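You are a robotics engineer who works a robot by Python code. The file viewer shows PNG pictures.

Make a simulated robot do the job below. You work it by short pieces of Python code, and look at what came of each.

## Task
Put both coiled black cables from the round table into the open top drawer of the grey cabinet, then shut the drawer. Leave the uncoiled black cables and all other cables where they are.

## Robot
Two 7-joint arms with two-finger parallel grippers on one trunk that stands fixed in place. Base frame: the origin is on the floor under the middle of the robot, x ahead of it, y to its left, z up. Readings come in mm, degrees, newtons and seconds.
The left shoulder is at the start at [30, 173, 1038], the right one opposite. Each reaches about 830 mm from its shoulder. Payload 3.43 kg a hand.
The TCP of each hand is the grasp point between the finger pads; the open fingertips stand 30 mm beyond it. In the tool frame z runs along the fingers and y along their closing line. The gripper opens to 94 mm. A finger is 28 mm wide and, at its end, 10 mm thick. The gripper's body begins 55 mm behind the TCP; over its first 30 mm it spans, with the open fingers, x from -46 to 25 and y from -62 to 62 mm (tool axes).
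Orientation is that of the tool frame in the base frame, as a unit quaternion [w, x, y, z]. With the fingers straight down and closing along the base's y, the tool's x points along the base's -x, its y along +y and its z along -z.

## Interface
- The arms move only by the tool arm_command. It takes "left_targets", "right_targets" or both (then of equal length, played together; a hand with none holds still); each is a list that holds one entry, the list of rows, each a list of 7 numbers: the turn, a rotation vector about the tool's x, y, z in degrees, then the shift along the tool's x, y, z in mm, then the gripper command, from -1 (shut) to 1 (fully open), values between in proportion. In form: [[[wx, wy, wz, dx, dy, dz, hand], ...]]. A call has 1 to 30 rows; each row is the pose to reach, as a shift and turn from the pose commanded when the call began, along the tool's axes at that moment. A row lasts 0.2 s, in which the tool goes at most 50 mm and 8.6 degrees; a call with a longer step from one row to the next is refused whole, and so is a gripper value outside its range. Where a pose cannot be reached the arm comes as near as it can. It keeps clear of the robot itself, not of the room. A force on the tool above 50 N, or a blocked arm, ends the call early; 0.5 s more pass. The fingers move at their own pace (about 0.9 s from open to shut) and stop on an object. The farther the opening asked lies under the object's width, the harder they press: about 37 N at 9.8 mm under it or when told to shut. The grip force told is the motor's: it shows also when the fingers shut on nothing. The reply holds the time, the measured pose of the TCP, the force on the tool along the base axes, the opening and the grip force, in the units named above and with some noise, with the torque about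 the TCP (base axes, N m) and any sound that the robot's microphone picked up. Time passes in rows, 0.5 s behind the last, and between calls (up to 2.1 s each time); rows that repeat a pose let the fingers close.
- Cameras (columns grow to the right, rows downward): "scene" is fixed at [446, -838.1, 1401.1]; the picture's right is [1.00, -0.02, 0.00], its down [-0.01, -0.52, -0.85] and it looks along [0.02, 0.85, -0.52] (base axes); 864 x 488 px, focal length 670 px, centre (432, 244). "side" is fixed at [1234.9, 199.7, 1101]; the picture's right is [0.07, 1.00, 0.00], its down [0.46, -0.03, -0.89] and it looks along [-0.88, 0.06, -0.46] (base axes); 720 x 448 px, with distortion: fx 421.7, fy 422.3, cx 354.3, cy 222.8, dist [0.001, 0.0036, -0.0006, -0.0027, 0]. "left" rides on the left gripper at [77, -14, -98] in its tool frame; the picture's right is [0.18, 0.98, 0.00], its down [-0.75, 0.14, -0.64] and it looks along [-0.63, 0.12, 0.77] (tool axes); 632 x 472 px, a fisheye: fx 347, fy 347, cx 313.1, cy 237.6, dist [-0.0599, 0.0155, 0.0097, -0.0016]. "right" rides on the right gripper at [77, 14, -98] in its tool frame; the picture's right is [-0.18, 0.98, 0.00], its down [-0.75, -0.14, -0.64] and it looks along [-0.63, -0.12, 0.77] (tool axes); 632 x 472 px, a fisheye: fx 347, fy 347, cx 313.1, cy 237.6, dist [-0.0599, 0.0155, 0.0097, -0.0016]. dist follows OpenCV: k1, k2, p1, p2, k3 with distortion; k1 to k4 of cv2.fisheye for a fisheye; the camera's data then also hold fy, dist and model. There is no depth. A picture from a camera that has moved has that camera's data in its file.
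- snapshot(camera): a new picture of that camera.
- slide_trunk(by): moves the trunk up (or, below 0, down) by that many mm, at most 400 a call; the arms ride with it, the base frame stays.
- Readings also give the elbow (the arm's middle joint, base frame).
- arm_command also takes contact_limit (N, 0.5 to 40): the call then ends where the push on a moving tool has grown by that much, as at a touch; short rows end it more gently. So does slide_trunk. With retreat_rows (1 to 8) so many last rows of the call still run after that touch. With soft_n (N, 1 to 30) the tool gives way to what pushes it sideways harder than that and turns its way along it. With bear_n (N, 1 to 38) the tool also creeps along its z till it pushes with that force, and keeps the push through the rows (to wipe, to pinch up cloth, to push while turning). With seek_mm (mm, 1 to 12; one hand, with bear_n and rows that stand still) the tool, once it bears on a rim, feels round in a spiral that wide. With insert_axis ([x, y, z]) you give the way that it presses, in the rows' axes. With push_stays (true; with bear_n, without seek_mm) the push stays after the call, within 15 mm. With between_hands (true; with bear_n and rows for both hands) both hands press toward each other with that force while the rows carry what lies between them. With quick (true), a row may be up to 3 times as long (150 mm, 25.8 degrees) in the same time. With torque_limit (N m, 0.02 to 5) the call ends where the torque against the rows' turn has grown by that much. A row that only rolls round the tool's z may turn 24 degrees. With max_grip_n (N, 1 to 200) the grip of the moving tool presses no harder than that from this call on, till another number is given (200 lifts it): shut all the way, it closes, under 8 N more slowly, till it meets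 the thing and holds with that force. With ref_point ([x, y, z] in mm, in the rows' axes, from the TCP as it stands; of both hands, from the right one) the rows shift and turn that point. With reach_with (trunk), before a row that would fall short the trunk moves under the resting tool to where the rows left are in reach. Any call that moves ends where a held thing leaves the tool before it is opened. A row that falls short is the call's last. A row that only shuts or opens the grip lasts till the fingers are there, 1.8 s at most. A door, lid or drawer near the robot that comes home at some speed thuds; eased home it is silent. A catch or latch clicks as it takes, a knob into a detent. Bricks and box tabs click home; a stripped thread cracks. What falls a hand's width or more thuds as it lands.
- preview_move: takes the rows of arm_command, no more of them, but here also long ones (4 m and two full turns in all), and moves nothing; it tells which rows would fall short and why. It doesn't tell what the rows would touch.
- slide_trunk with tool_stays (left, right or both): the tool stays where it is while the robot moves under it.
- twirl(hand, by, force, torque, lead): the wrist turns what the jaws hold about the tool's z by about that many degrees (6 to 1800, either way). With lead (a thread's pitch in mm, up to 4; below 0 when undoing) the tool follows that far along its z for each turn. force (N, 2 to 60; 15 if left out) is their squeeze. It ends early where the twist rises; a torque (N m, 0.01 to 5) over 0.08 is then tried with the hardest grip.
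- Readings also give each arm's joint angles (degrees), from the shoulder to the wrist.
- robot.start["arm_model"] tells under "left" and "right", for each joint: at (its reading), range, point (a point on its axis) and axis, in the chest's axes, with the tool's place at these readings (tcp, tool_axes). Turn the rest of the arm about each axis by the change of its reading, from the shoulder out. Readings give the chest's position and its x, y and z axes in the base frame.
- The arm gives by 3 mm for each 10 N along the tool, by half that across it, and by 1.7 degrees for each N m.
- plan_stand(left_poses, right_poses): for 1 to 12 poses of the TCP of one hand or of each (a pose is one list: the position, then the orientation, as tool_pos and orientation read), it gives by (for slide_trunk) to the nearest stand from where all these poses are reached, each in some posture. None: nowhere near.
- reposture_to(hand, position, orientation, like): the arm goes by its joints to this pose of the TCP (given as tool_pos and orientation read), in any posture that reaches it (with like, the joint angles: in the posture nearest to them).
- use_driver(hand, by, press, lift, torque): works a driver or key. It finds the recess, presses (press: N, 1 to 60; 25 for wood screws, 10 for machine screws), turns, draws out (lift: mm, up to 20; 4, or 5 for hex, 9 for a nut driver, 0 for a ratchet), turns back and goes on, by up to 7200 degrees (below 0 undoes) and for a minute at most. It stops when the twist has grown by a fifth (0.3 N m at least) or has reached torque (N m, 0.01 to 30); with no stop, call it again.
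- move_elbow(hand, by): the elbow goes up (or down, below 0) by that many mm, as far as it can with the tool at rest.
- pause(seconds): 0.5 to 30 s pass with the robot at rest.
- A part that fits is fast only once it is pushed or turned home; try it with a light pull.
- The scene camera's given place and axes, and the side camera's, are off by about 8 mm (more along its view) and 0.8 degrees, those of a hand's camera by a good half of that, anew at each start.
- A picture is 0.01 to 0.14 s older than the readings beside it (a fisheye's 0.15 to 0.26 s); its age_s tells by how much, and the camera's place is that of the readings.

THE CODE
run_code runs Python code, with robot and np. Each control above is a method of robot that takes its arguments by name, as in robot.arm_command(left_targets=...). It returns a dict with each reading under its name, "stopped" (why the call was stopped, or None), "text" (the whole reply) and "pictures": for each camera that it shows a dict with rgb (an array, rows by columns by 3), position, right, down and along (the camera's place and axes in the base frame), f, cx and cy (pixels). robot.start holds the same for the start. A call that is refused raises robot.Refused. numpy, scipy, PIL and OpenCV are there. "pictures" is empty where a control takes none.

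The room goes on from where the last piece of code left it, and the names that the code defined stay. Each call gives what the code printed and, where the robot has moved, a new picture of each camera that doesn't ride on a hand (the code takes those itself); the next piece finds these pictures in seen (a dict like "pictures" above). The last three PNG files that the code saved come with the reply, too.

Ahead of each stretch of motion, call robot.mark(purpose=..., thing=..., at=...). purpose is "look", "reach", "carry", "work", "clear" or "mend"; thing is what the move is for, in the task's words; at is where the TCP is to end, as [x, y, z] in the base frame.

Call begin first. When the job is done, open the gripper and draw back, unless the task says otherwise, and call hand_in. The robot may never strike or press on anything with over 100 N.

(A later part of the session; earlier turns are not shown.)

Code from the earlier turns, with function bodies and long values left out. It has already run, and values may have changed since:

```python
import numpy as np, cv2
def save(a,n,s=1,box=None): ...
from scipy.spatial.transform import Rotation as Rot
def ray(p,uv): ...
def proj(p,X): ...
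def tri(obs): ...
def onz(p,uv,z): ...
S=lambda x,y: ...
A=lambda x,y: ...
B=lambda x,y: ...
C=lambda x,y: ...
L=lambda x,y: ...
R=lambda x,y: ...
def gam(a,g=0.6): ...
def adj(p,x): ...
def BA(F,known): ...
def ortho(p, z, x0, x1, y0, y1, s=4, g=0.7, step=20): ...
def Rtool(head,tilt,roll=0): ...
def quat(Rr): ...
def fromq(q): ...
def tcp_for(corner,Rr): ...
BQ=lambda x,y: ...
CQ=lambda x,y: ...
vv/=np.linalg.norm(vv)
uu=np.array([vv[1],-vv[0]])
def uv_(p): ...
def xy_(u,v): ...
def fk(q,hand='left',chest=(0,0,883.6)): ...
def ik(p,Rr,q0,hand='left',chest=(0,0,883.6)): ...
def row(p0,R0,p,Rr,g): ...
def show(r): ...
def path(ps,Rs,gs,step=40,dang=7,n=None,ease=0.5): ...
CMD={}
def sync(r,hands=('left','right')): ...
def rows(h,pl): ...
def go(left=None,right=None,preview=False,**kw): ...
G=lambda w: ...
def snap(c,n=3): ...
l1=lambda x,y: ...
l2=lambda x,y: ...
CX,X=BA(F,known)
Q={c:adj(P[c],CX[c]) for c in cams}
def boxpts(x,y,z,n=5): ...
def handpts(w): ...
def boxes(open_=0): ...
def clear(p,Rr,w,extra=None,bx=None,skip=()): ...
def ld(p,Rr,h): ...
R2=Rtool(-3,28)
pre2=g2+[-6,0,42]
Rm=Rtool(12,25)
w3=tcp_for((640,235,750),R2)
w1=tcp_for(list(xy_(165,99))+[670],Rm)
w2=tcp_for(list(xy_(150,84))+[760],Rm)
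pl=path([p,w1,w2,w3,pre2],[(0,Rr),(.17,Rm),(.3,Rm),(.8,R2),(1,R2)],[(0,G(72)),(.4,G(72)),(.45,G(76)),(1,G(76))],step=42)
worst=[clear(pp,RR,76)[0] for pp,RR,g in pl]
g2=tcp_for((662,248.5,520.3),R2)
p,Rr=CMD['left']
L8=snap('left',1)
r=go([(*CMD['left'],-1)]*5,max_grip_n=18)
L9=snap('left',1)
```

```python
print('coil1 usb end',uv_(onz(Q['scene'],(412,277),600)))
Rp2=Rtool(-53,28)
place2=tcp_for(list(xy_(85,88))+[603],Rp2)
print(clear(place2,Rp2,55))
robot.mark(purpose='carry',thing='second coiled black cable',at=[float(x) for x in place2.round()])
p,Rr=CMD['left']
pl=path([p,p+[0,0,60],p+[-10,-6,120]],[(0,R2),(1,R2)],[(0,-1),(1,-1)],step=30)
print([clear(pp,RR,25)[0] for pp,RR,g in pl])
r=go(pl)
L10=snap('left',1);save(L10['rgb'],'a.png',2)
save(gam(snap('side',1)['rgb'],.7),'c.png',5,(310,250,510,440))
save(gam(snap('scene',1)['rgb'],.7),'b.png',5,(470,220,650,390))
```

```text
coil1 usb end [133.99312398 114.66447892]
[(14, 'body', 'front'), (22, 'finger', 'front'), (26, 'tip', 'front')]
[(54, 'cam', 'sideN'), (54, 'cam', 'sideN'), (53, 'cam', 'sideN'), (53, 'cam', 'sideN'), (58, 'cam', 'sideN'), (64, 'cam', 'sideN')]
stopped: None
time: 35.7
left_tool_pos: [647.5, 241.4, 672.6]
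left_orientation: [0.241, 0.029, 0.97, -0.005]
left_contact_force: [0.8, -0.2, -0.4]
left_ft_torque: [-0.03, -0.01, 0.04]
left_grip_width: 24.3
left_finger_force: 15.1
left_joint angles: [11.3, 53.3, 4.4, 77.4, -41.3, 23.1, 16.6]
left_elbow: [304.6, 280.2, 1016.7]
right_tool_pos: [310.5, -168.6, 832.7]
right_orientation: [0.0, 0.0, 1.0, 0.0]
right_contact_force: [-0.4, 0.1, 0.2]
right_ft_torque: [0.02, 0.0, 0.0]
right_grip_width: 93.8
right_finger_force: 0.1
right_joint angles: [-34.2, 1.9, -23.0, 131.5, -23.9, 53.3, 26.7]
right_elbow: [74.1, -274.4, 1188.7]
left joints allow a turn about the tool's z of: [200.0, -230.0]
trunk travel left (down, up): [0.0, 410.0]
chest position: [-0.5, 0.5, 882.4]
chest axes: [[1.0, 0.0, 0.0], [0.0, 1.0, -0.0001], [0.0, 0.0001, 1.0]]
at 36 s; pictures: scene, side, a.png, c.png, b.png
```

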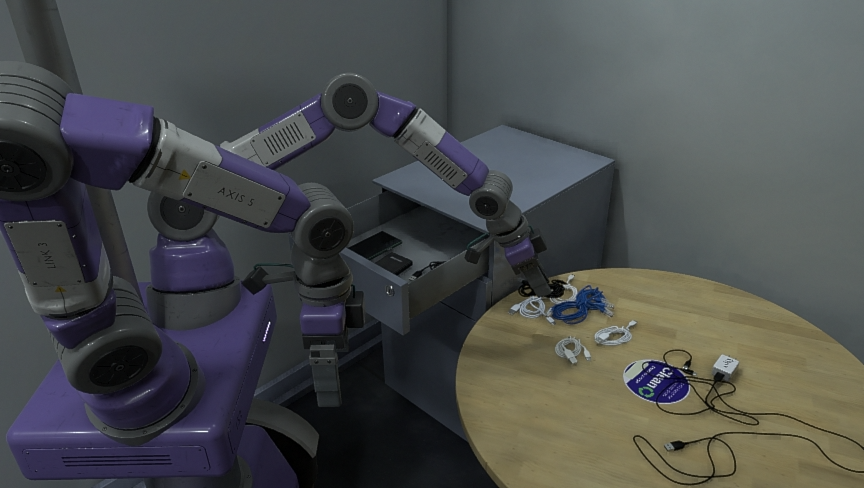

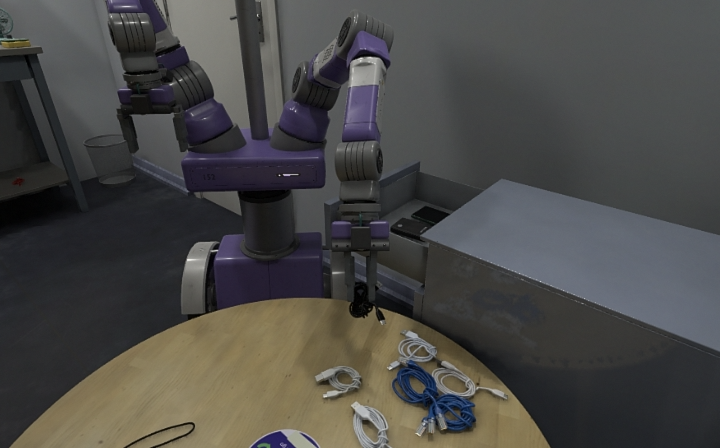

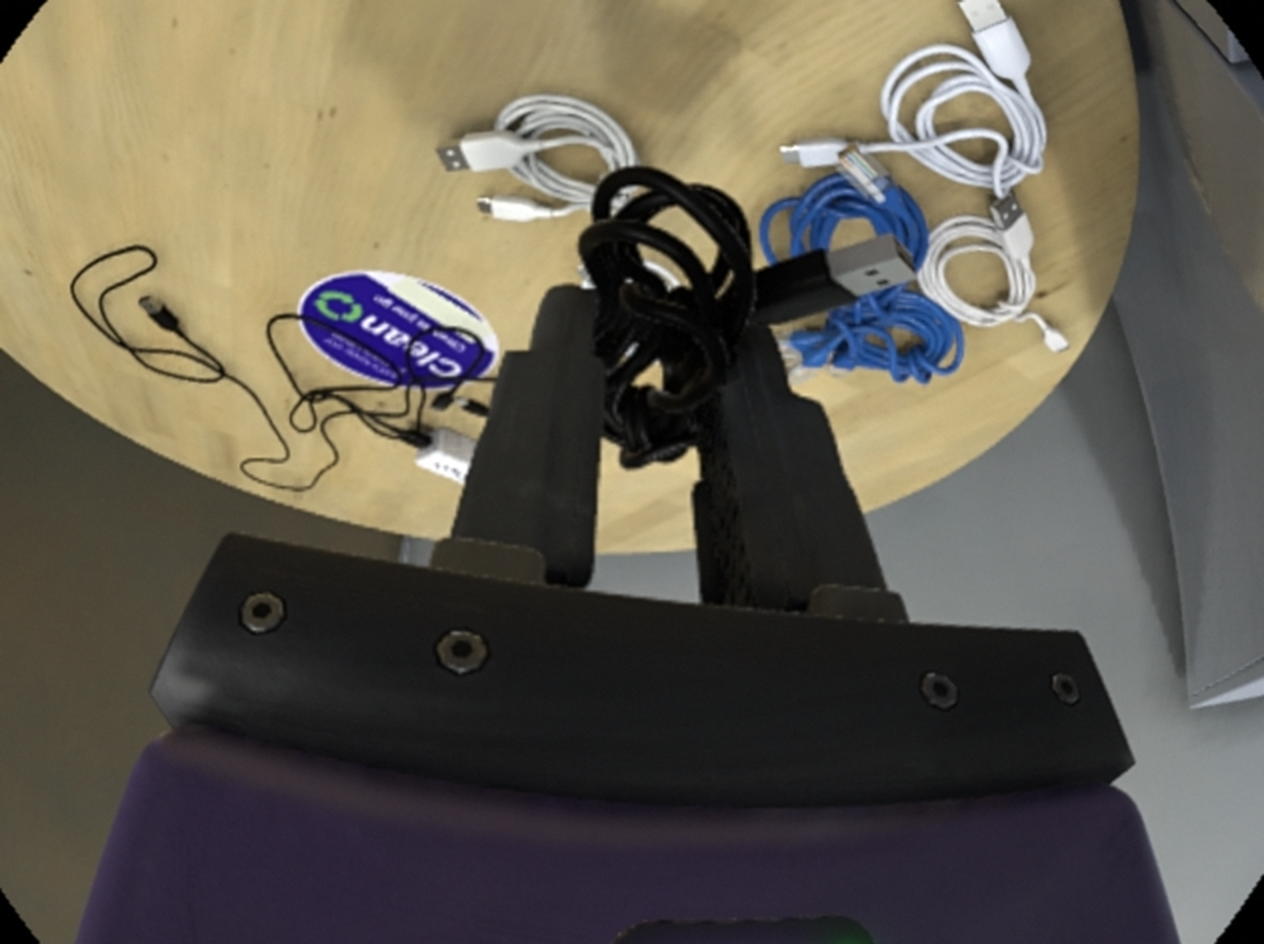

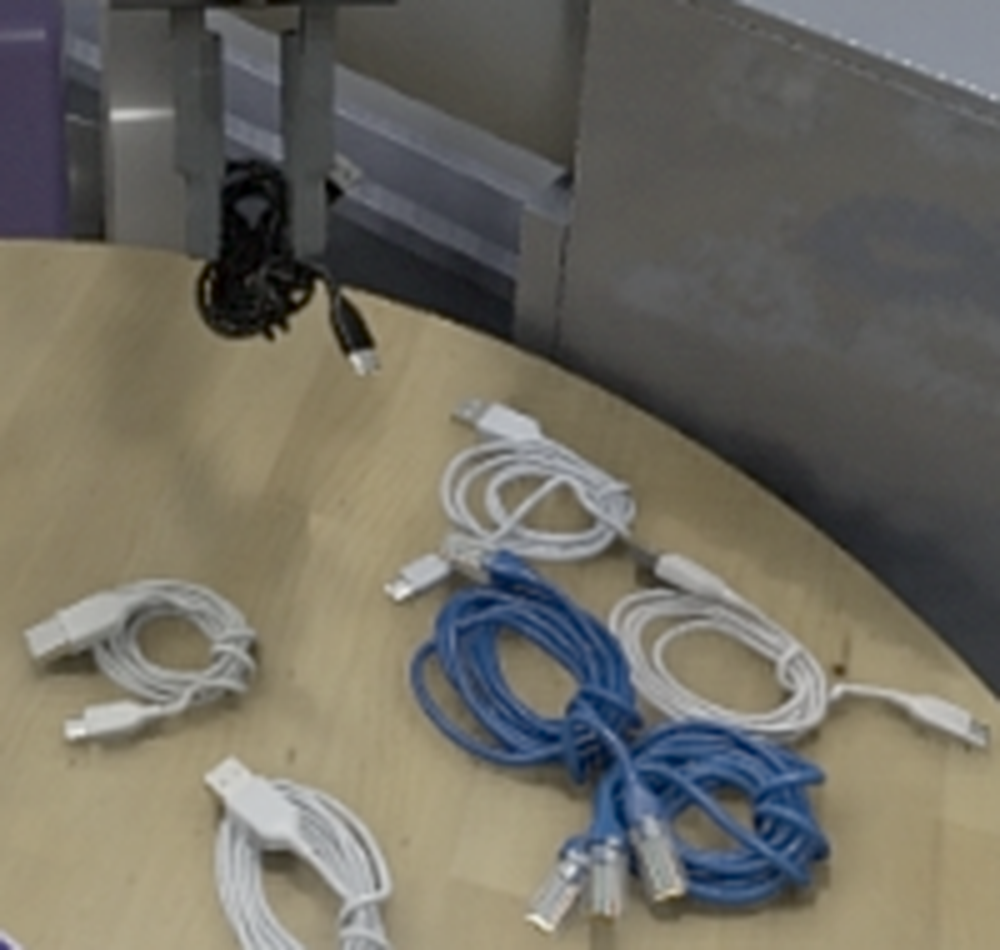

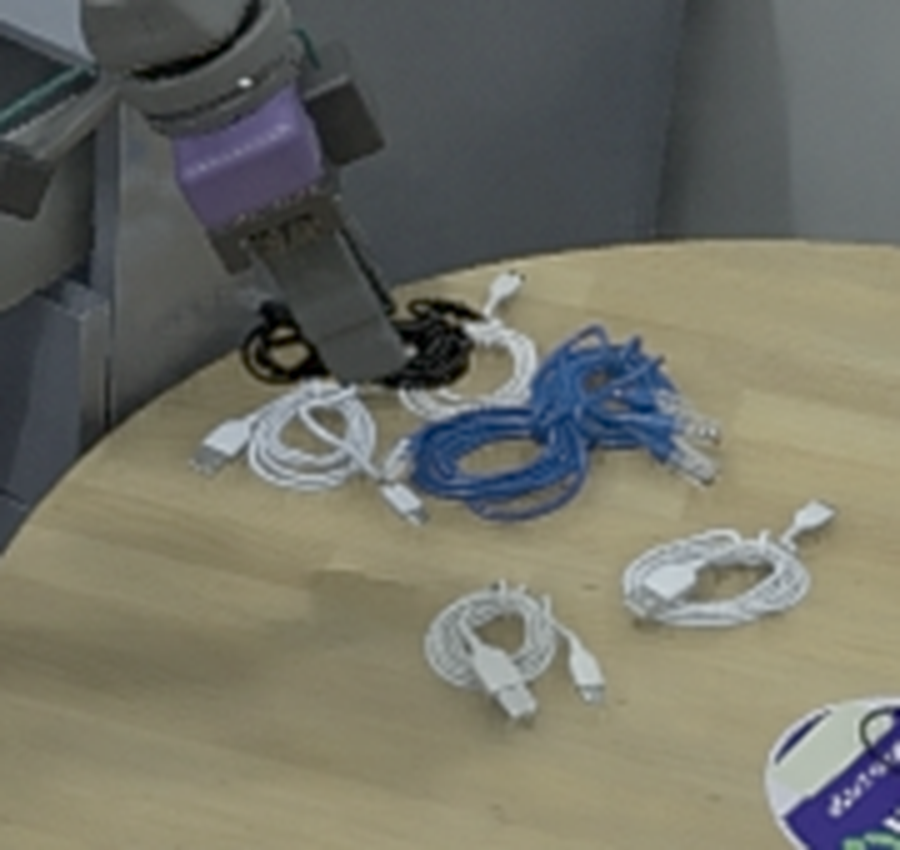

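```python
load2=R2.inv().apply(np.array([[60,28,-8],[48,0,-3],[48,-15,-3],[-46,0,-3],[-32,42,0]],float))+[14,0,30]
Rp2=Rtool(-45,28)
place2=tcp_for(list(xy_(93,88))+[603],Rp2)
robot.mark(purpose='carry',thing='second coiled black cable',at=[float(x) for x in place2.round()])
p,Rr=CMD['left']
mid=tcp_for(list(xy_(100,100))+[655],Rp2)
over=tcp_for(list(xy_(108,112))+[760],Rp2)
pl=path([p,(625,232,790),over,mid],[(0,R2),(.2,R2),(.8,Rp2),(1,Rp2)],[(0,-1),(1,-1)],step=40,dang=7.5)
worst=[]
for pp,RR,g in pl:
    c=pp+RR.apply([14,0,30]);cl=clear(pp,RR,25,pp+RR.apply(load2));worst.append(cl[0][0]);print(uv_(c).round(),c[2].round(),cl)
print(clear(place2,Rp2,55,place2+Rp2.apply(load2)))
txt=robot.preview_move(left_targets=rows('left',pl+[(place2,Rp2,-1)]))['text'];print(txt)
if min(worst)>=15 and 'every row' in txt:
    r=go(pl)
    L11=snap('left',1);save(gam(L11['rgb'],.8),'a.png',2)
    save(gam(snap('side',1)['rgb'],.7),'b.png',4,(310,100,570,300))
    save(gam(snap('scene',1)['rgb'],.7),'c.png',4,(290,130,540,340))
```

```text
[ 226. -148.] 653.0 [(71, 'cam', 'sideN'), (77, 'body', 'top'), (82, 'body', 'cabN')]
[ 223. -145.] 667.0 [(79, 'body', 'top'), (80, 'cam', 'sideN'), (85, 'body', 'cabN')]
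[ 218. -140.] 684.0 [(83, 'body', 'top'), (90, 'body', 'cabN'), (92, 'cam', 'sideN')]
[ 211. -131.] 704.0 [(84, 'load', 'top'), (91, 'body', 'top'), (91, 'load', 'cabN')]
[ 201. -115.] 724.0 [(74, 'load', 'top'), (84, 'load', 'cabN'), (88, 'load', 'sideN')]
[188. -91.] 742.0 [(67, 'load', 'top'), (80, 'load', 'cabN'), (81, 'load', 'sideN')]
[174. -60.] 753.0 [(69, 'load', 'top'), (75, 'load', 'sideN'), (83, 'load', 'cabN')]
[160. -25.] 758.0 [(73, 'load', 'sideN'), (78, 'load', 'top'), (82, 'tip', 'sideN')]
[147.  10.] 758.0 [(76, 'tip', 'sideN'), (79, 'load', 'top'), (81, 'load', 'sideN')]
[133.  43.] 752.0 [(67, 'load', 'sideN'), (73, 'tip', 'sideN'), (83, 'load', 'top')]
[121.  70.] 739.0 [(49, 'load', 'sideN'), (74, 'tip', 'sideN'), (89, 'tip', 'front')]
[112.  88.] 721.0 [(32, 'load', 'sideN'), (68, 'tip', 'sideN'), (74, 'tip', 'front')]
[106.  97.] 700.0 [(22, 'load', 'sideN'), (62, 'tip', 'sideN'), (63, 'finger', 'front')]
[103. 101.] 683.0 [(23, 'load', 'sideN'), (57, 'finger', 'front'), (58, 'tip', 'sideN')]
[101. 101.] 668.0 [(23, 'load', 'sideN'), (46, 'body', 'front'), (52, 'load', 'bank')]
[100. 100.] 655.0 [(22, 'load', 'sideN'), (36, 'body', 'front'), (39, 'load', 'bank')]
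[(4, 'load', 'bank'), (10, 'load', 'sideN'), (21, 'body', 'front')]
every row is in reach
stopped: None
time: 39.4
left_tool_pos: [382.9, 327.8, 686.9]
left_orientation: [0.223, 0.376, 0.895, -0.09]
left_contact_force: [-0.1, 0.1, -0.1]
left_ft_torque: [-0.01, 0.01, -0.02]
left_grip_width: 14.0
left_finger_force: 16.4
left_joint angles: [71.3, 28.1, 41.3, 122.4, -18.9, 20.8, -68.4]
left_elbow: [108.6, 414.9, 1083.4]
right_tool_pos: [310.7, -168.5, 832.7]
right_orientation: [0.0, 0.0, 1.0, 0.0]
right_contact_force: [-0.2, 0.1, 0.1]
right_ft_torque: [-0.03, 0.01, 0.01]
right_grip_width: 93.8
right_finger_force: 0.0
right_joint angles: [-34.2, 1.9, -23.0, 131.6, -23.9, 53.1, 26.7]
right_elbow: [74.7, -272.0, 1189.4]
left joints allow a turn about the tool's z of: [150.0, -310.0]
trunk travel left (down, up): [0.0, 410.0]
chest position: [0.9, -0.0, 885.1]
chest axes: [[1.0, 0.0, -0.0002], [0.0, 1.0, -0.0002], [0.0002, 0.0002, 1.0]]
at 40 s; pictures: scene, side, a.png, b.png, c.png
```

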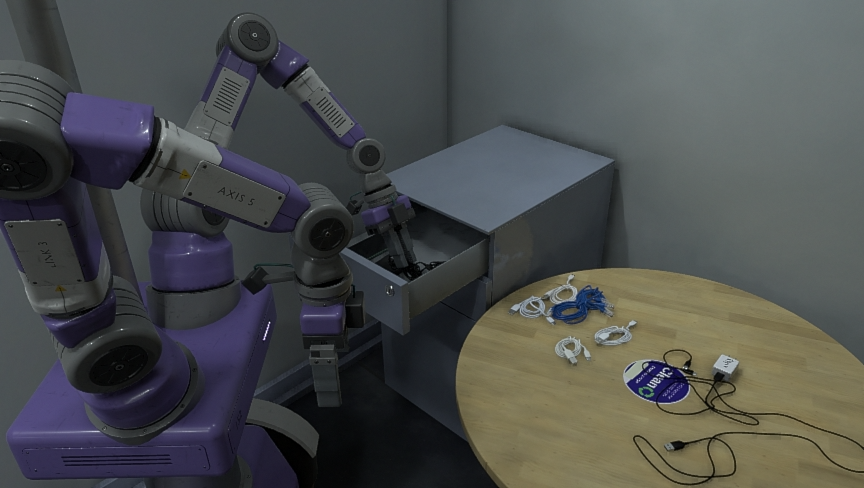

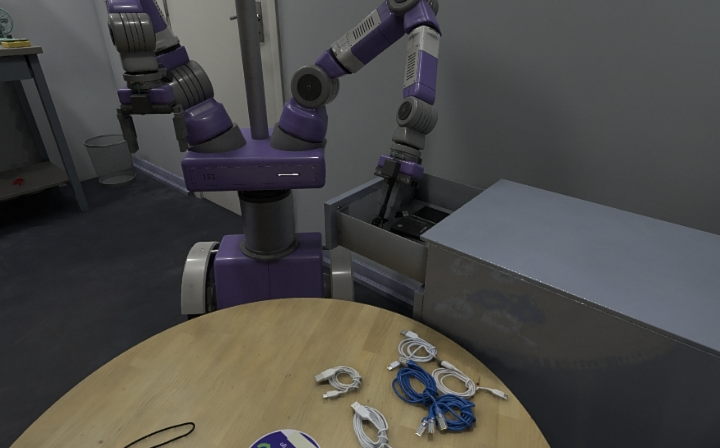

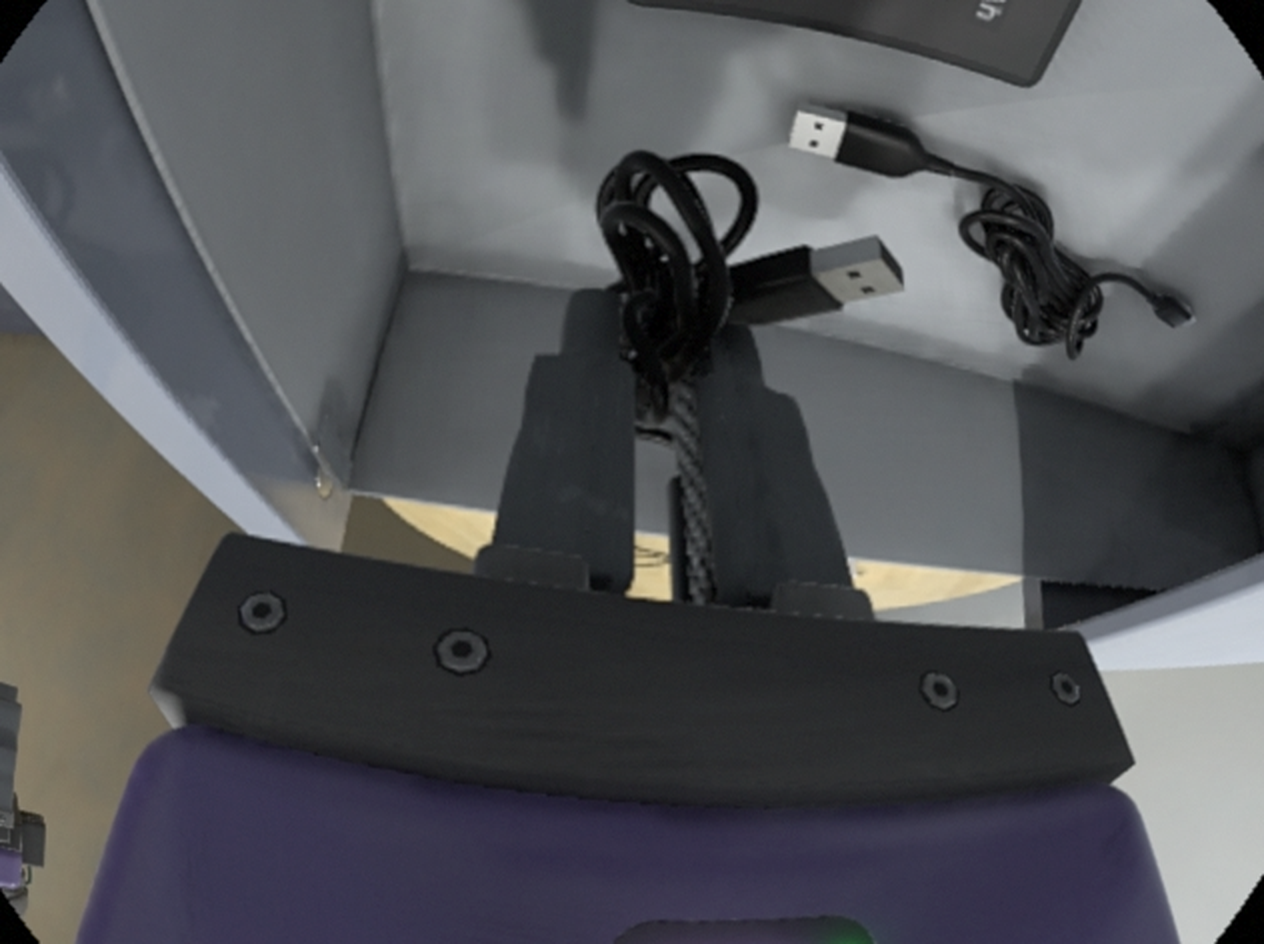

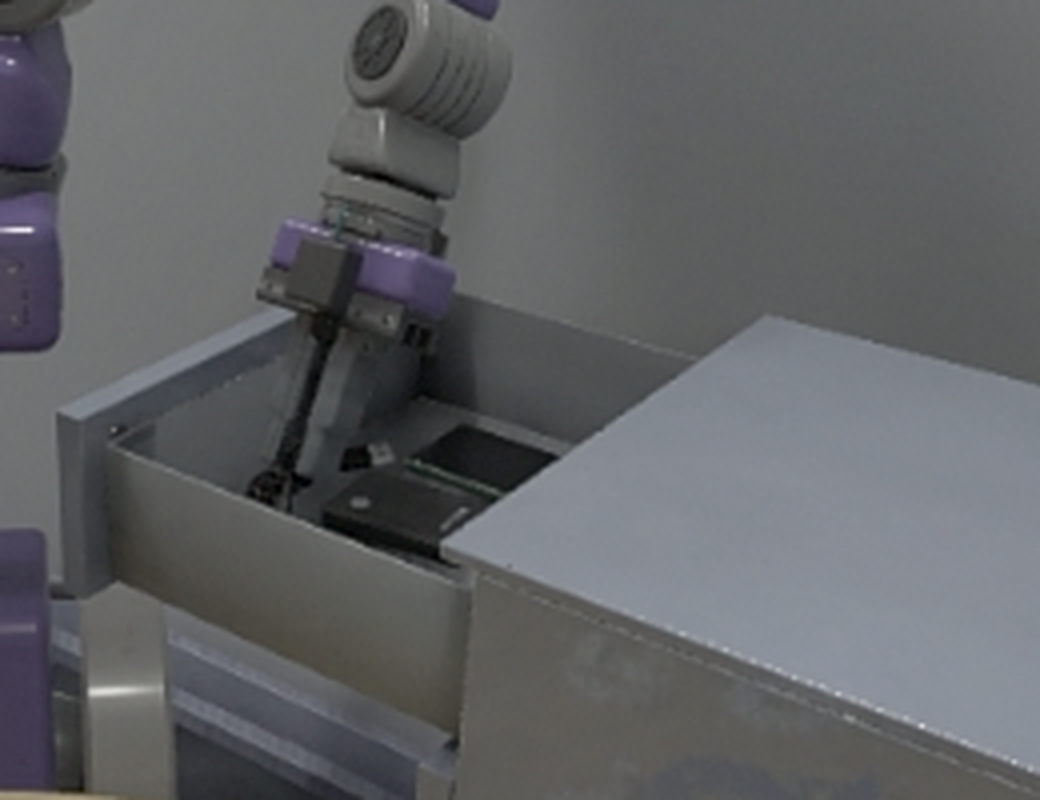

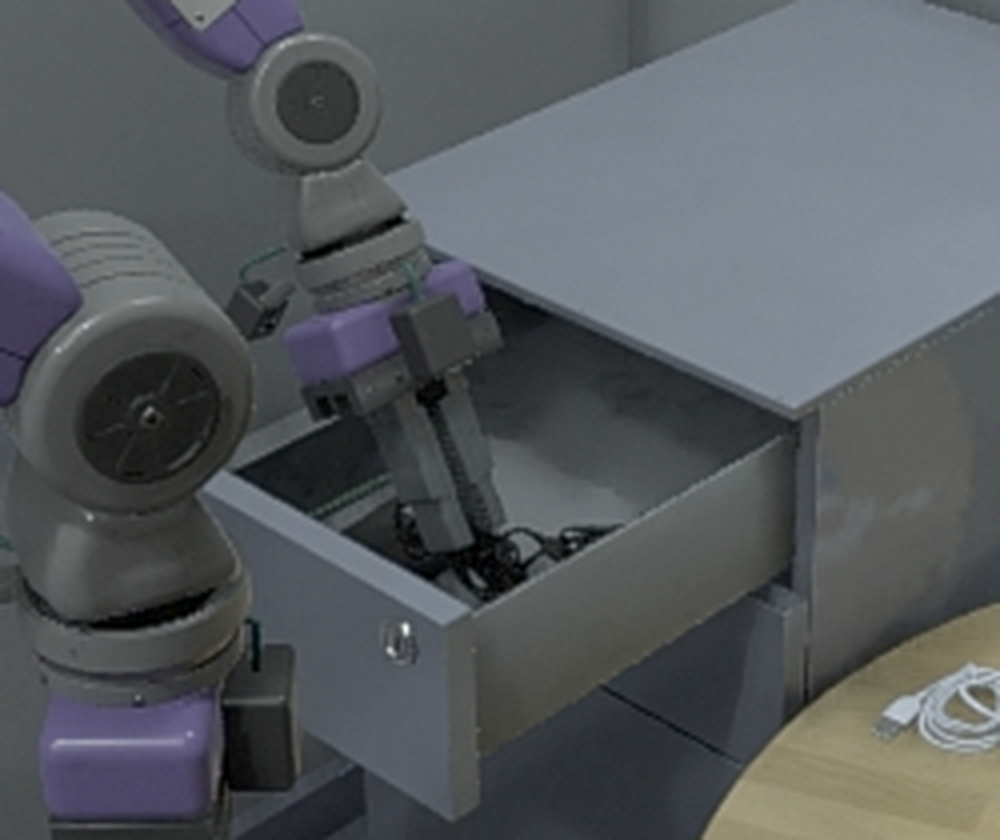

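```python
place2=tcp_for(list(xy_(91,84))+[603],Rp2)
robot.mark(purpose='carry',thing='second coiled black cable',at=[float(x) for x in place2.round()])
p,Rr=CMD['left']
r=go(path([p,place2+[0,0,9]],[(0,Rr),(1,Rp2)],[(0,-1),(1,-1)],step=18))
if not r['stopped']:
    r=go([(place2+[0,0,z],Rp2,-1) for z in (6,3,0)],contact_limit=4)
    robot.mark(purpose='clear',thing='second coiled black cable',at=[float(x) for x in (place2+[-10,-10,125]).round()])
    r=go([(*CMD['left'],G(54))],max_grip_n=200)
L12=snap('left',1);save(gam(L12['rgb'],.8),'a.png',2)
```

```text
stopped: None
time: 41.0
left_tool_pos: [386.5, 310.4, 645.0]
left_orientation: [0.221, 0.376, 0.896, -0.088]
left_contact_force: [-0.4, 0.7, 0.3]
left_ft_torque: [0.04, -0.01, -0.01]
left_grip_width: 13.9
left_finger_force: 16.0
left_joint angles: [62.9, 33.6, 32.0, 123.0, -23.6, 13.1, -64.3]
left_elbow: [141.1, 421.2, 1061.2]
right_tool_pos: [310.5, -168.7, 832.7]
right_orientation: [0.0, 0.0, 1.0, 0.0]
right_contact_force: [-0.9, -0.9, -0.8]
right_ft_torque: [-0.03, 0.04, 0.01]
right_grip_width: 93.8
right_finger_force: 0.2
right_joint angles: [-34.1, 1.9, -23.0, 131.6, -23.9, 53.1, 26.7]
right_elbow: [74.7, -272.0, 1189.4]
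left joints allow a turn about the tool's z of: [150.0, -320.0]
trunk travel left (down, up): [0.0, 410.0]
chest position: [0.7, -0.1, 885.1]
chest axes: [[1.0, 0.0, 0.0001], [0.0, 1.0, 0.0], [-0.0001, 0.0, 1.0]]
stopped: None
time: 42.0
left_tool_pos: [387.6, 310.4, 635.5]
left_orientation: [0.223, 0.375, 0.895, -0.089]
left_contact_force: [-0.4, 0.8, 1.5]
left_ft_torque: [-0.02, 0.0, -0.01]
left_grip_width: 13.8
left_finger_force: 15.8
left_joint angles: [62.4, 35.0, 30.9, 122.5, -24.3, 12.2, -64.5]
left_elbow: [142.3, 425.5, 1052.6]
right_tool_pos: [310.5, -168.7, 832.7]
right_orientation: [0.0, 0.0, 1.0, 0.0]
right_contact_force: [-0.8, -0.9, 0.5]
right_ft_torque: [0.01, 0.01, 0.0]
right_grip_width: 93.8
right_finger_force: 0.1
right_joint angles: [-34.1, 1.9, -23.0, 131.6, -23.9, 53.1, 26.7]
right_elbow: [74.7, -272.0, 1189.4]
left joints allow a turn about the tool's z of: [150.0, -320.0]
trunk travel left (down, up): [0.0, 410.0]
chest position: [0.7, -0.1, 885.2]
chest axes: [[1.0, 0.0, 0.0001], [0.0, 1.0, 0.0], [-0.0001, 0.0, 1.0]]
stopped: None
time: 43.1
left_tool_pos: [387.9, 311.2, 633.6]
left_orientation: [0.223, 0.376, 0.895, -0.089]
left_contact_force: [0.1, -0.9, -0.2]
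left_mean force: [0.18, 0.45, 1.01]
left_ft_torque: [0.02, 0.04, -0.02]
left_grip_width: 53.8
left_finger_force: 0.1
left_joint angles: [62.3, 35.1, 30.7, 122.5, -24.3, 12.0, -64.4]
left_elbow: [143.9, 424.2, 1055.7]
right_tool_pos: [310.6, -168.7, 832.7]
right_orientation: [0.0, 0.0, 1.0, 0.0]
right_contact_force: [-0.1, 0.1, -0.2]
right_mean force: [0.27, -0.2, -0.07]
right_ft_torque: [0.04, 0.0, 0.0]
right_grip_width: 93.8
right_finger_force: 0.1
right_joint angles: [-34.1, 1.9, -23.0, 131.6, -23.9, 53.1, 26.7]
right_elbow: [74.7, -272.0, 1189.4]
left joints allow a turn about the tool's z of: [150.0, -320.0]
trunk travel left (down, up): [0.0, 410.0]
chest position: [0.8, -0.1, 885.1]
chest axes: [[1.0, 0.0, 0.0], [0.0, 1.0, 0.0], [0.0, 0.0, 1.0]]
at 43 s; pictures: scene, side, a.png
```

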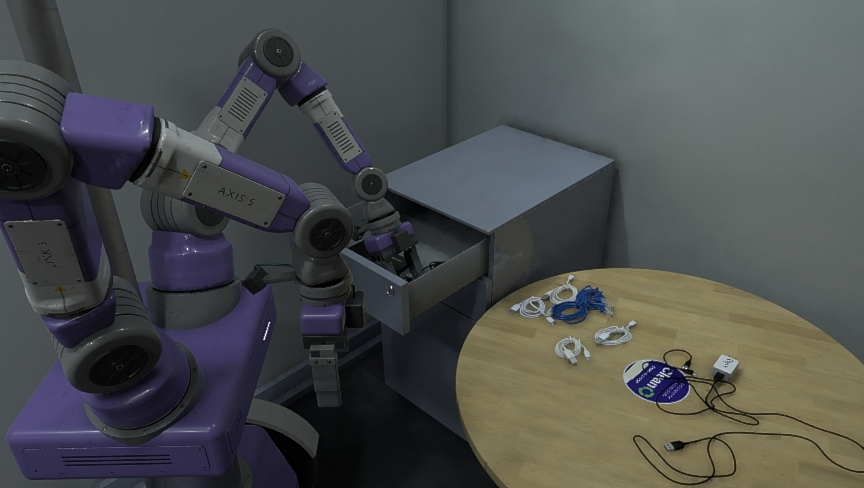

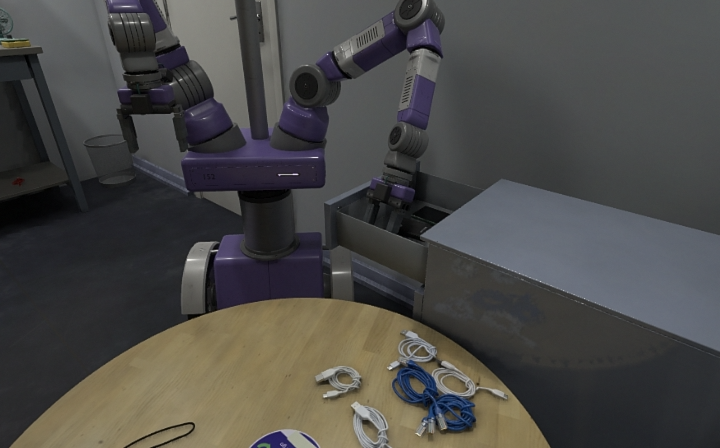

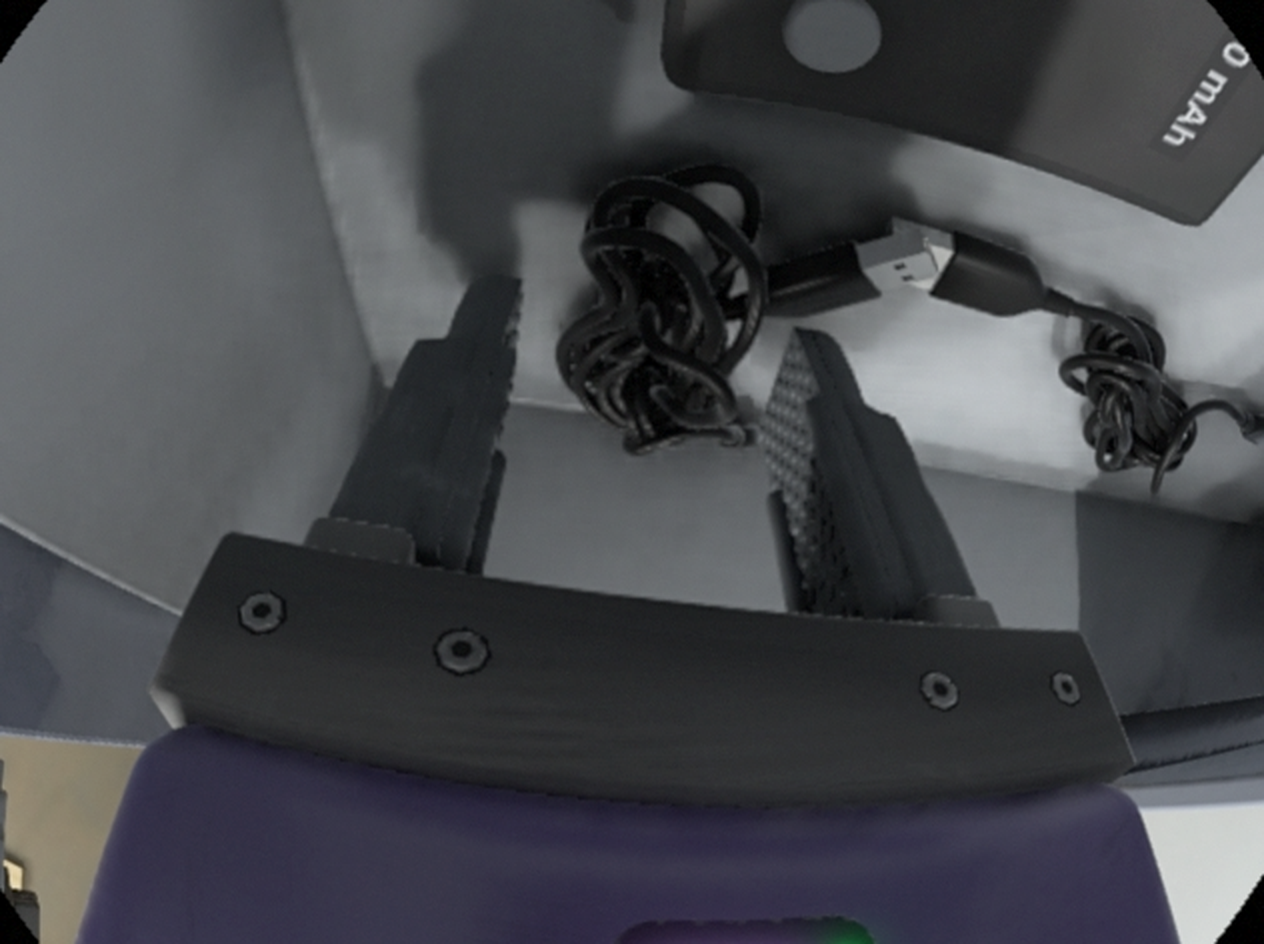

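```python
U3=np.append(uu,0);V3=np.append(vv,0)
hd=np.degrees(np.arctan2(uu[1],uu[0]))-90
def Rpush(lean,tilt=0): return Rot.from_rotvec(-V3*np.radians(lean))*Rtool(hd,tilt)
def tip_pose(u,v,z,Rr): return np.append(xy_(u,v),z)-Rr.apply([0,10,30])   # leading edge of shut fingers
p,Rr=CMD['left']
for vP,lean0 in [(110,0),(110,4),(130,0),(95,4)]:
    Ra=Rpush(lean0)
    st=tip_pose(-16,vP,668,Ra)
    up=tcp_for(list(xy_(97,92))+[745],Rtool(-45,14))
    ov=tip_pose(-28,vP,752,Ra)
    pl=path([p,up,ov,st],[(0,Rr),(.12,Rr),(.6,Rpush(0)),(.85,Rpush(0)),(1,Ra)],[(0,G(54)),(.22,G(54)),(.5,-1),(1,-1)],step=32)
    push=[(tip_pose(u,vP,668,Rpush(l)),Rpush(l),-1) for u,l in zip(np.linspace(-16,255,8)[1:],np.linspace(lean0,25,8)[1:])]
    print(vP,lean0,len(pl),robot.preview_move(left_targets=rows('left',pl+push))['text'])
    q,e=ik(st,Ra,np.array(r['left_joint angles']));print(q.round(),e)
    print([clear(pp,RR,54 if i<7 else 0)[0] for i,(pp,RR,g) in enumerate(pl)])
```

```text
110 0 14 every row is in reach
[ 35.  16.  24. 142. -57.  31.  -5.] 0.030681293385109356
[(19, 'body', 'front'), (20, 'body', 'front'), (23, 'body', 'front'), (28, 'finger', 'front'), (27, 'finger', 'front'), (25, 'tip', 'front'), (39, 'tip', 'front'), (48, 'tip', 'front'), (42, 'tip', 'front'), (27, 'tip', 'front'), (18, 'tip', 'front'), (18, 'tip', 'front'), (11, 'finger', 'front'), (10, 'finger', 'front')]
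110 4 14 every row is in reach
[ 36.  16.  26. 145. -68.  31.   7.] 0.04049694606175082
[(19, 'body', 'front'), (20, 'body', 'front'), (23, 'body', 'front'), (28, 'finger', 'front'), (27, 'finger', 'front'), (25, 'tip', 'front'), (39, 'tip', 'front'), (47, 'tip', 'front'), (42, 'tip', 'front'), (28, 'tip', 'front'), (19, 'tip', 'front'), (19, 'tip', 'front'), (13, 'finger', 'front'), (12, 'finger', 'front')]
130 0 14 every row is in reach
[ 40.  14.  25. 144. -57.  30.  -8.] 0.03126276865300475
[(19, 'body', 'front'), (20, 'body', 'front'), (23, 'body', 'front'), (28, 'finger', 'front'), (27, 'finger', 'front'), (26, 'tip', 'front'), (39, 'tip', 'front'), (48, 'tip', 'front'), (43, 'tip', 'front'), (28, 'tip', 'front'), (18, 'tip', 'front'), (18, 'tip', 'front'), (11, 'finger', 'front'), (10, 'finger', 'front')]
95 4 14 every row is in reach
[ 32.  18.  26. 144. -67.  33.   9.] 0.03901427663775406
[(19, 'body', 'front'), (20, 'body', 'front'), (23, 'body', 'front'), (28, 'finger', 'front'), (26, 'finger', 'front'), (25, 'tip', 'front'), (39, 'tip', 'front'), (47, 'tip', 'front'), (42, 'tip', 'front'), (28, 'tip', 'front'), (19, 'tip', 'front'), (19, 'tip', 'front'), (13, 'finger', 'front'), (12, 'finger', 'front')]
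at 43 s; pictures: scene, side
```

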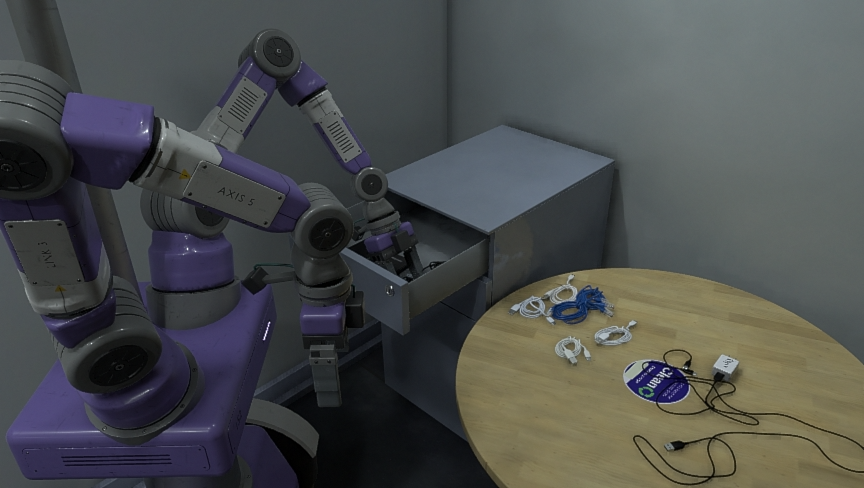

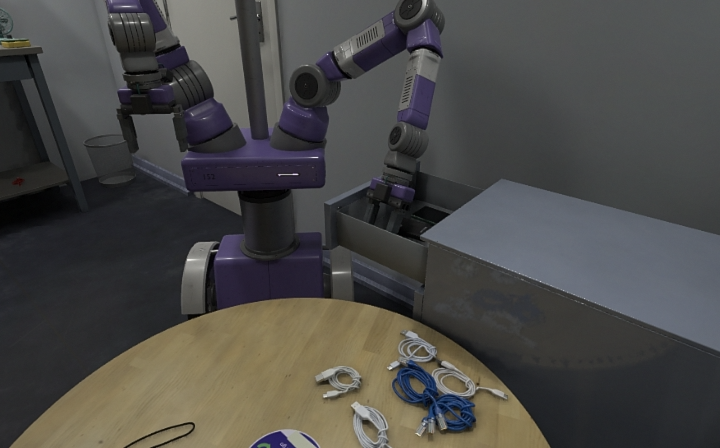

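```python
vP=110;Ra=Rpush(0)
st=tip_pose(-17,vP,668,Ra)
up=tcp_for(list(xy_(97,92))+[745],Rtool(-45,14))
ov=tip_pose(-30,vP,752,Ra)
pl=path([p,up,ov,st],[(0,Rr),(.12,Rr),(.6,Ra),(1,Ra)],[(0,G(54)),(.18,G(54)),(.36,-1),(1,-1)],step=29)
robot.mark(purpose='reach',thing='top drawer of the grey cabinet',at=[float(x) for x in st.round()])
r=go(pl)
L13=snap('left',1);save(gam(L13['rgb'],.8),'a.png',2)
save(gam(snap('side',1)['rgb'],.7),'b.png',4,(270,100,530,300))
save(gam(snap('scene',1)['rgb'],.7),'c.png',4,(290,130,540,340))
```

```text
stopped: None
time: 46.5
left_tool_pos: [285.7, 244.3, 698.2]
left_orientation: [0.003, 0.382, 0.924, 0.0]
left_contact_force: [-1.2, -0.6, -0.6]
left_ft_torque: [0.0, 0.0, -0.03]
left_grip_width: 0.1
left_finger_force: 28.9
left_joint angles: [33.6, 15.6, 21.9, 142.9, -57.3, 30.3, -5.5]
left_elbow: [134.2, 330.3, 1146.6]
right_tool_pos: [310.6, -168.6, 832.7]
right_orientation: [0.0, 0.0, 1.0, 0.0]
right_contact_force: [-0.3, 0.0, 0.2]
right_ft_torque: [0.01, 0.01, 0.0]
right_grip_width: 93.8
right_finger_force: 0.1
right_joint angles: [-34.1, 1.9, -23.0, 131.6, -23.9, 53.1, 26.7]
right_elbow: [74.7, -272.0, 1189.4]
left joints allow a turn about the tool's z of: [180.0, -300.0]
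trunk travel left (down, up): [0.0, 410.0]
chest position: [0.9, -0.0, 885.1]
chest axes: [[1.0, 0.0, -0.0001], [0.0, 1.0, -0.0001], [0.0001, 0.0001, 1.0]]
at 46 s; pictures: scene, side, a.png, b.png, c.png
```

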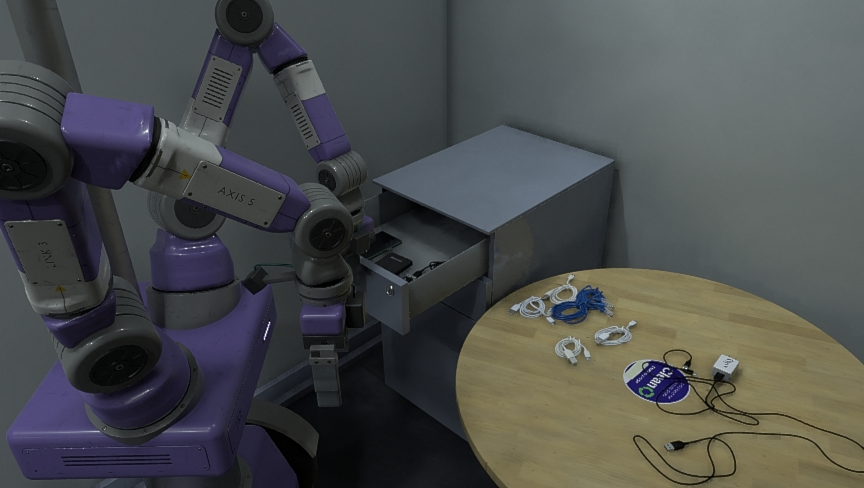

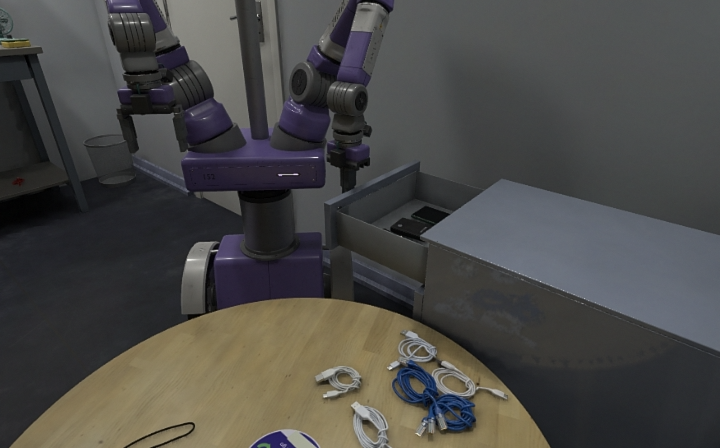

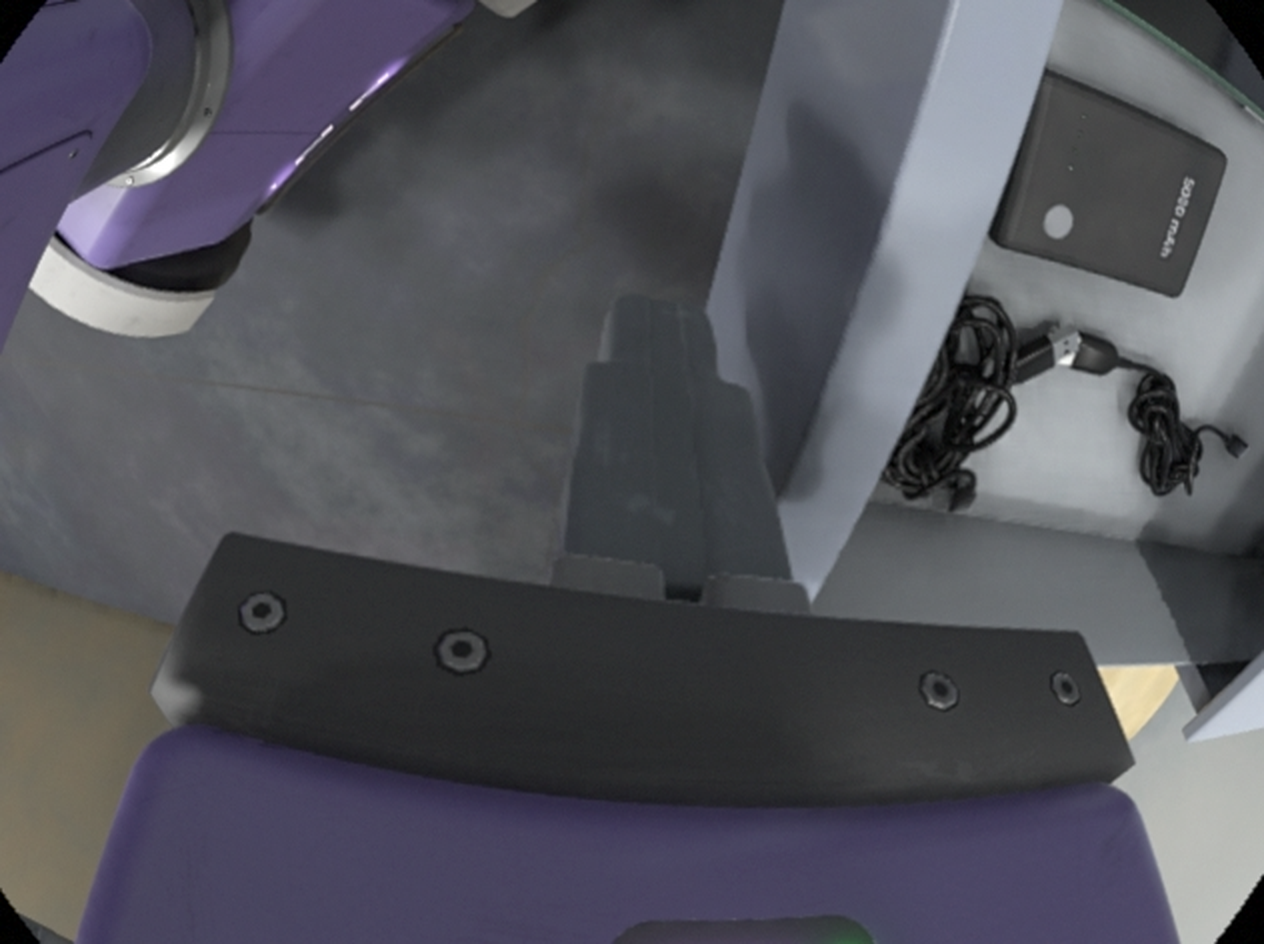

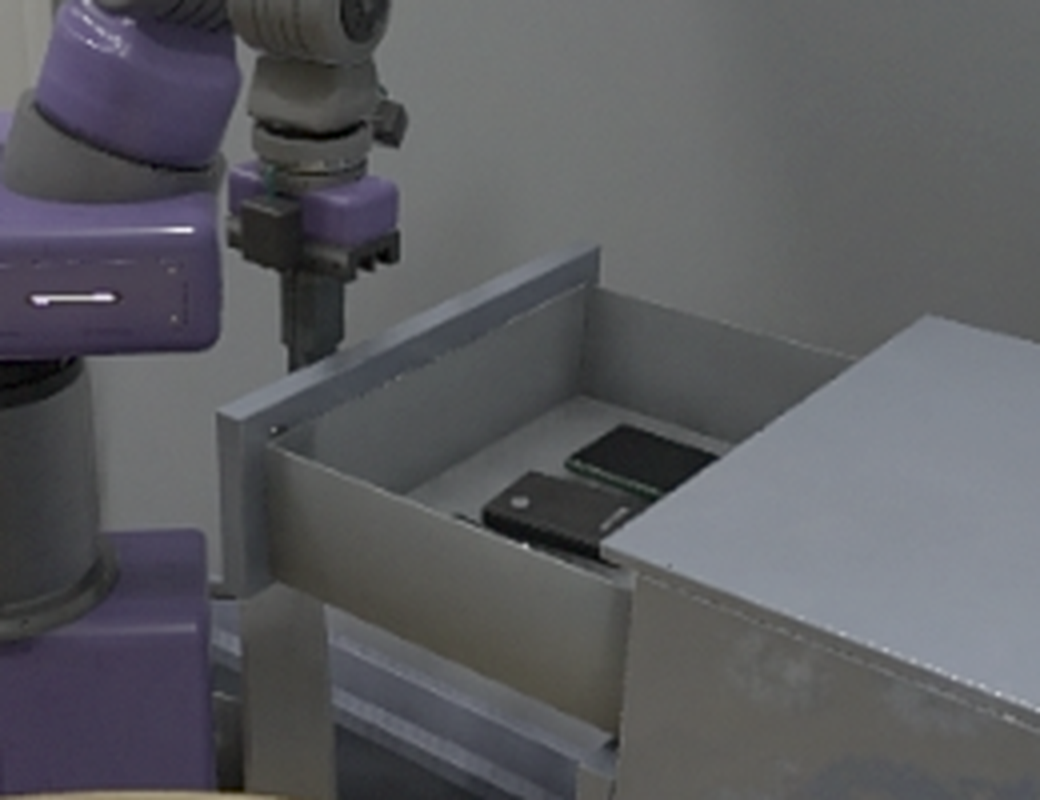

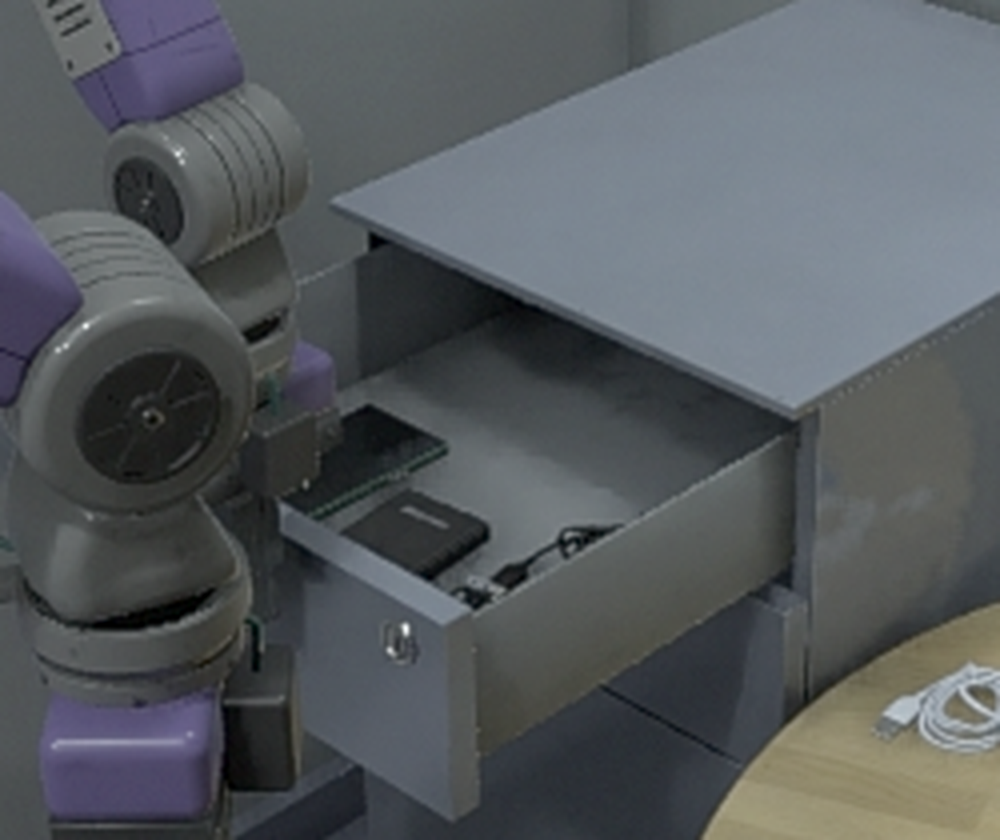

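```python
Re=Rpush(22)
robot.mark(purpose='work',thing='top drawer of the grey cabinet',at=[float(x) for x in tip_pose(249,vP,668,Re).round()])
us=[-11,-5,2,10,20]+list(np.arange(33,216,14))+[223,228]
pl=[]
for u in us:
    l=np.interp(u,[-17,130],[0,22]);pl.append((tip_pose(u,vP,668,Rpush(l)),Rpush(l),-1))
go(pl,preview=True)
r=go(pl)
L14=snap('left',1);save(gam(L14['rgb'],.8),'a.png',2)
save(gam(snap('scene',1)['rgb'],.7),'c.png',4,(320,130,570,340))
```

```text
every row is in reach
stopped: None
time: 51.0
left_tool_pos: [450.1, 410.8, 692.2]
left_orientation: [0.073, 0.375, 0.907, 0.175]
left_contact_force: [-1.2, -1.3, -1.0]
left_ft_torque: [-0.12, 0.08, 0.03]
left_grip_width: 0.1
left_finger_force: 28.9
left_joint angles: [36.4, 29.5, 14.0, 110.8, -77.3, 30.6, -7.5]
left_elbow: [187.2, 364.6, 1096.4]
right_tool_pos: [310.6, -168.7, 832.7]
right_orientation: [0.0, 0.0, 1.0, 0.0]
right_contact_force: [0.1, -0.1, 0.3]
right_ft_torque: [0.02, 0.03, 0.0]
right_grip_width: 93.8
right_finger_force: 0.0
right_joint angles: [-34.2, 1.8, -23.0, 131.5, -23.9, 53.3, 26.7]
right_elbow: [72.9, -271.9, 1187.5]
left joints allow a turn about the tool's z of: [160.0, -300.0]
trunk travel left (down, up): [0.0, 410.0]
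chest position: [0.7, -0.4, 883.5]
chest axes: [[1.0, 0.0, 0.0], [0.0, 1.0, 0.0], [0.0, 0.0, 1.0]]
at 51 s; pictures: scene, side, a.png, c.png
```

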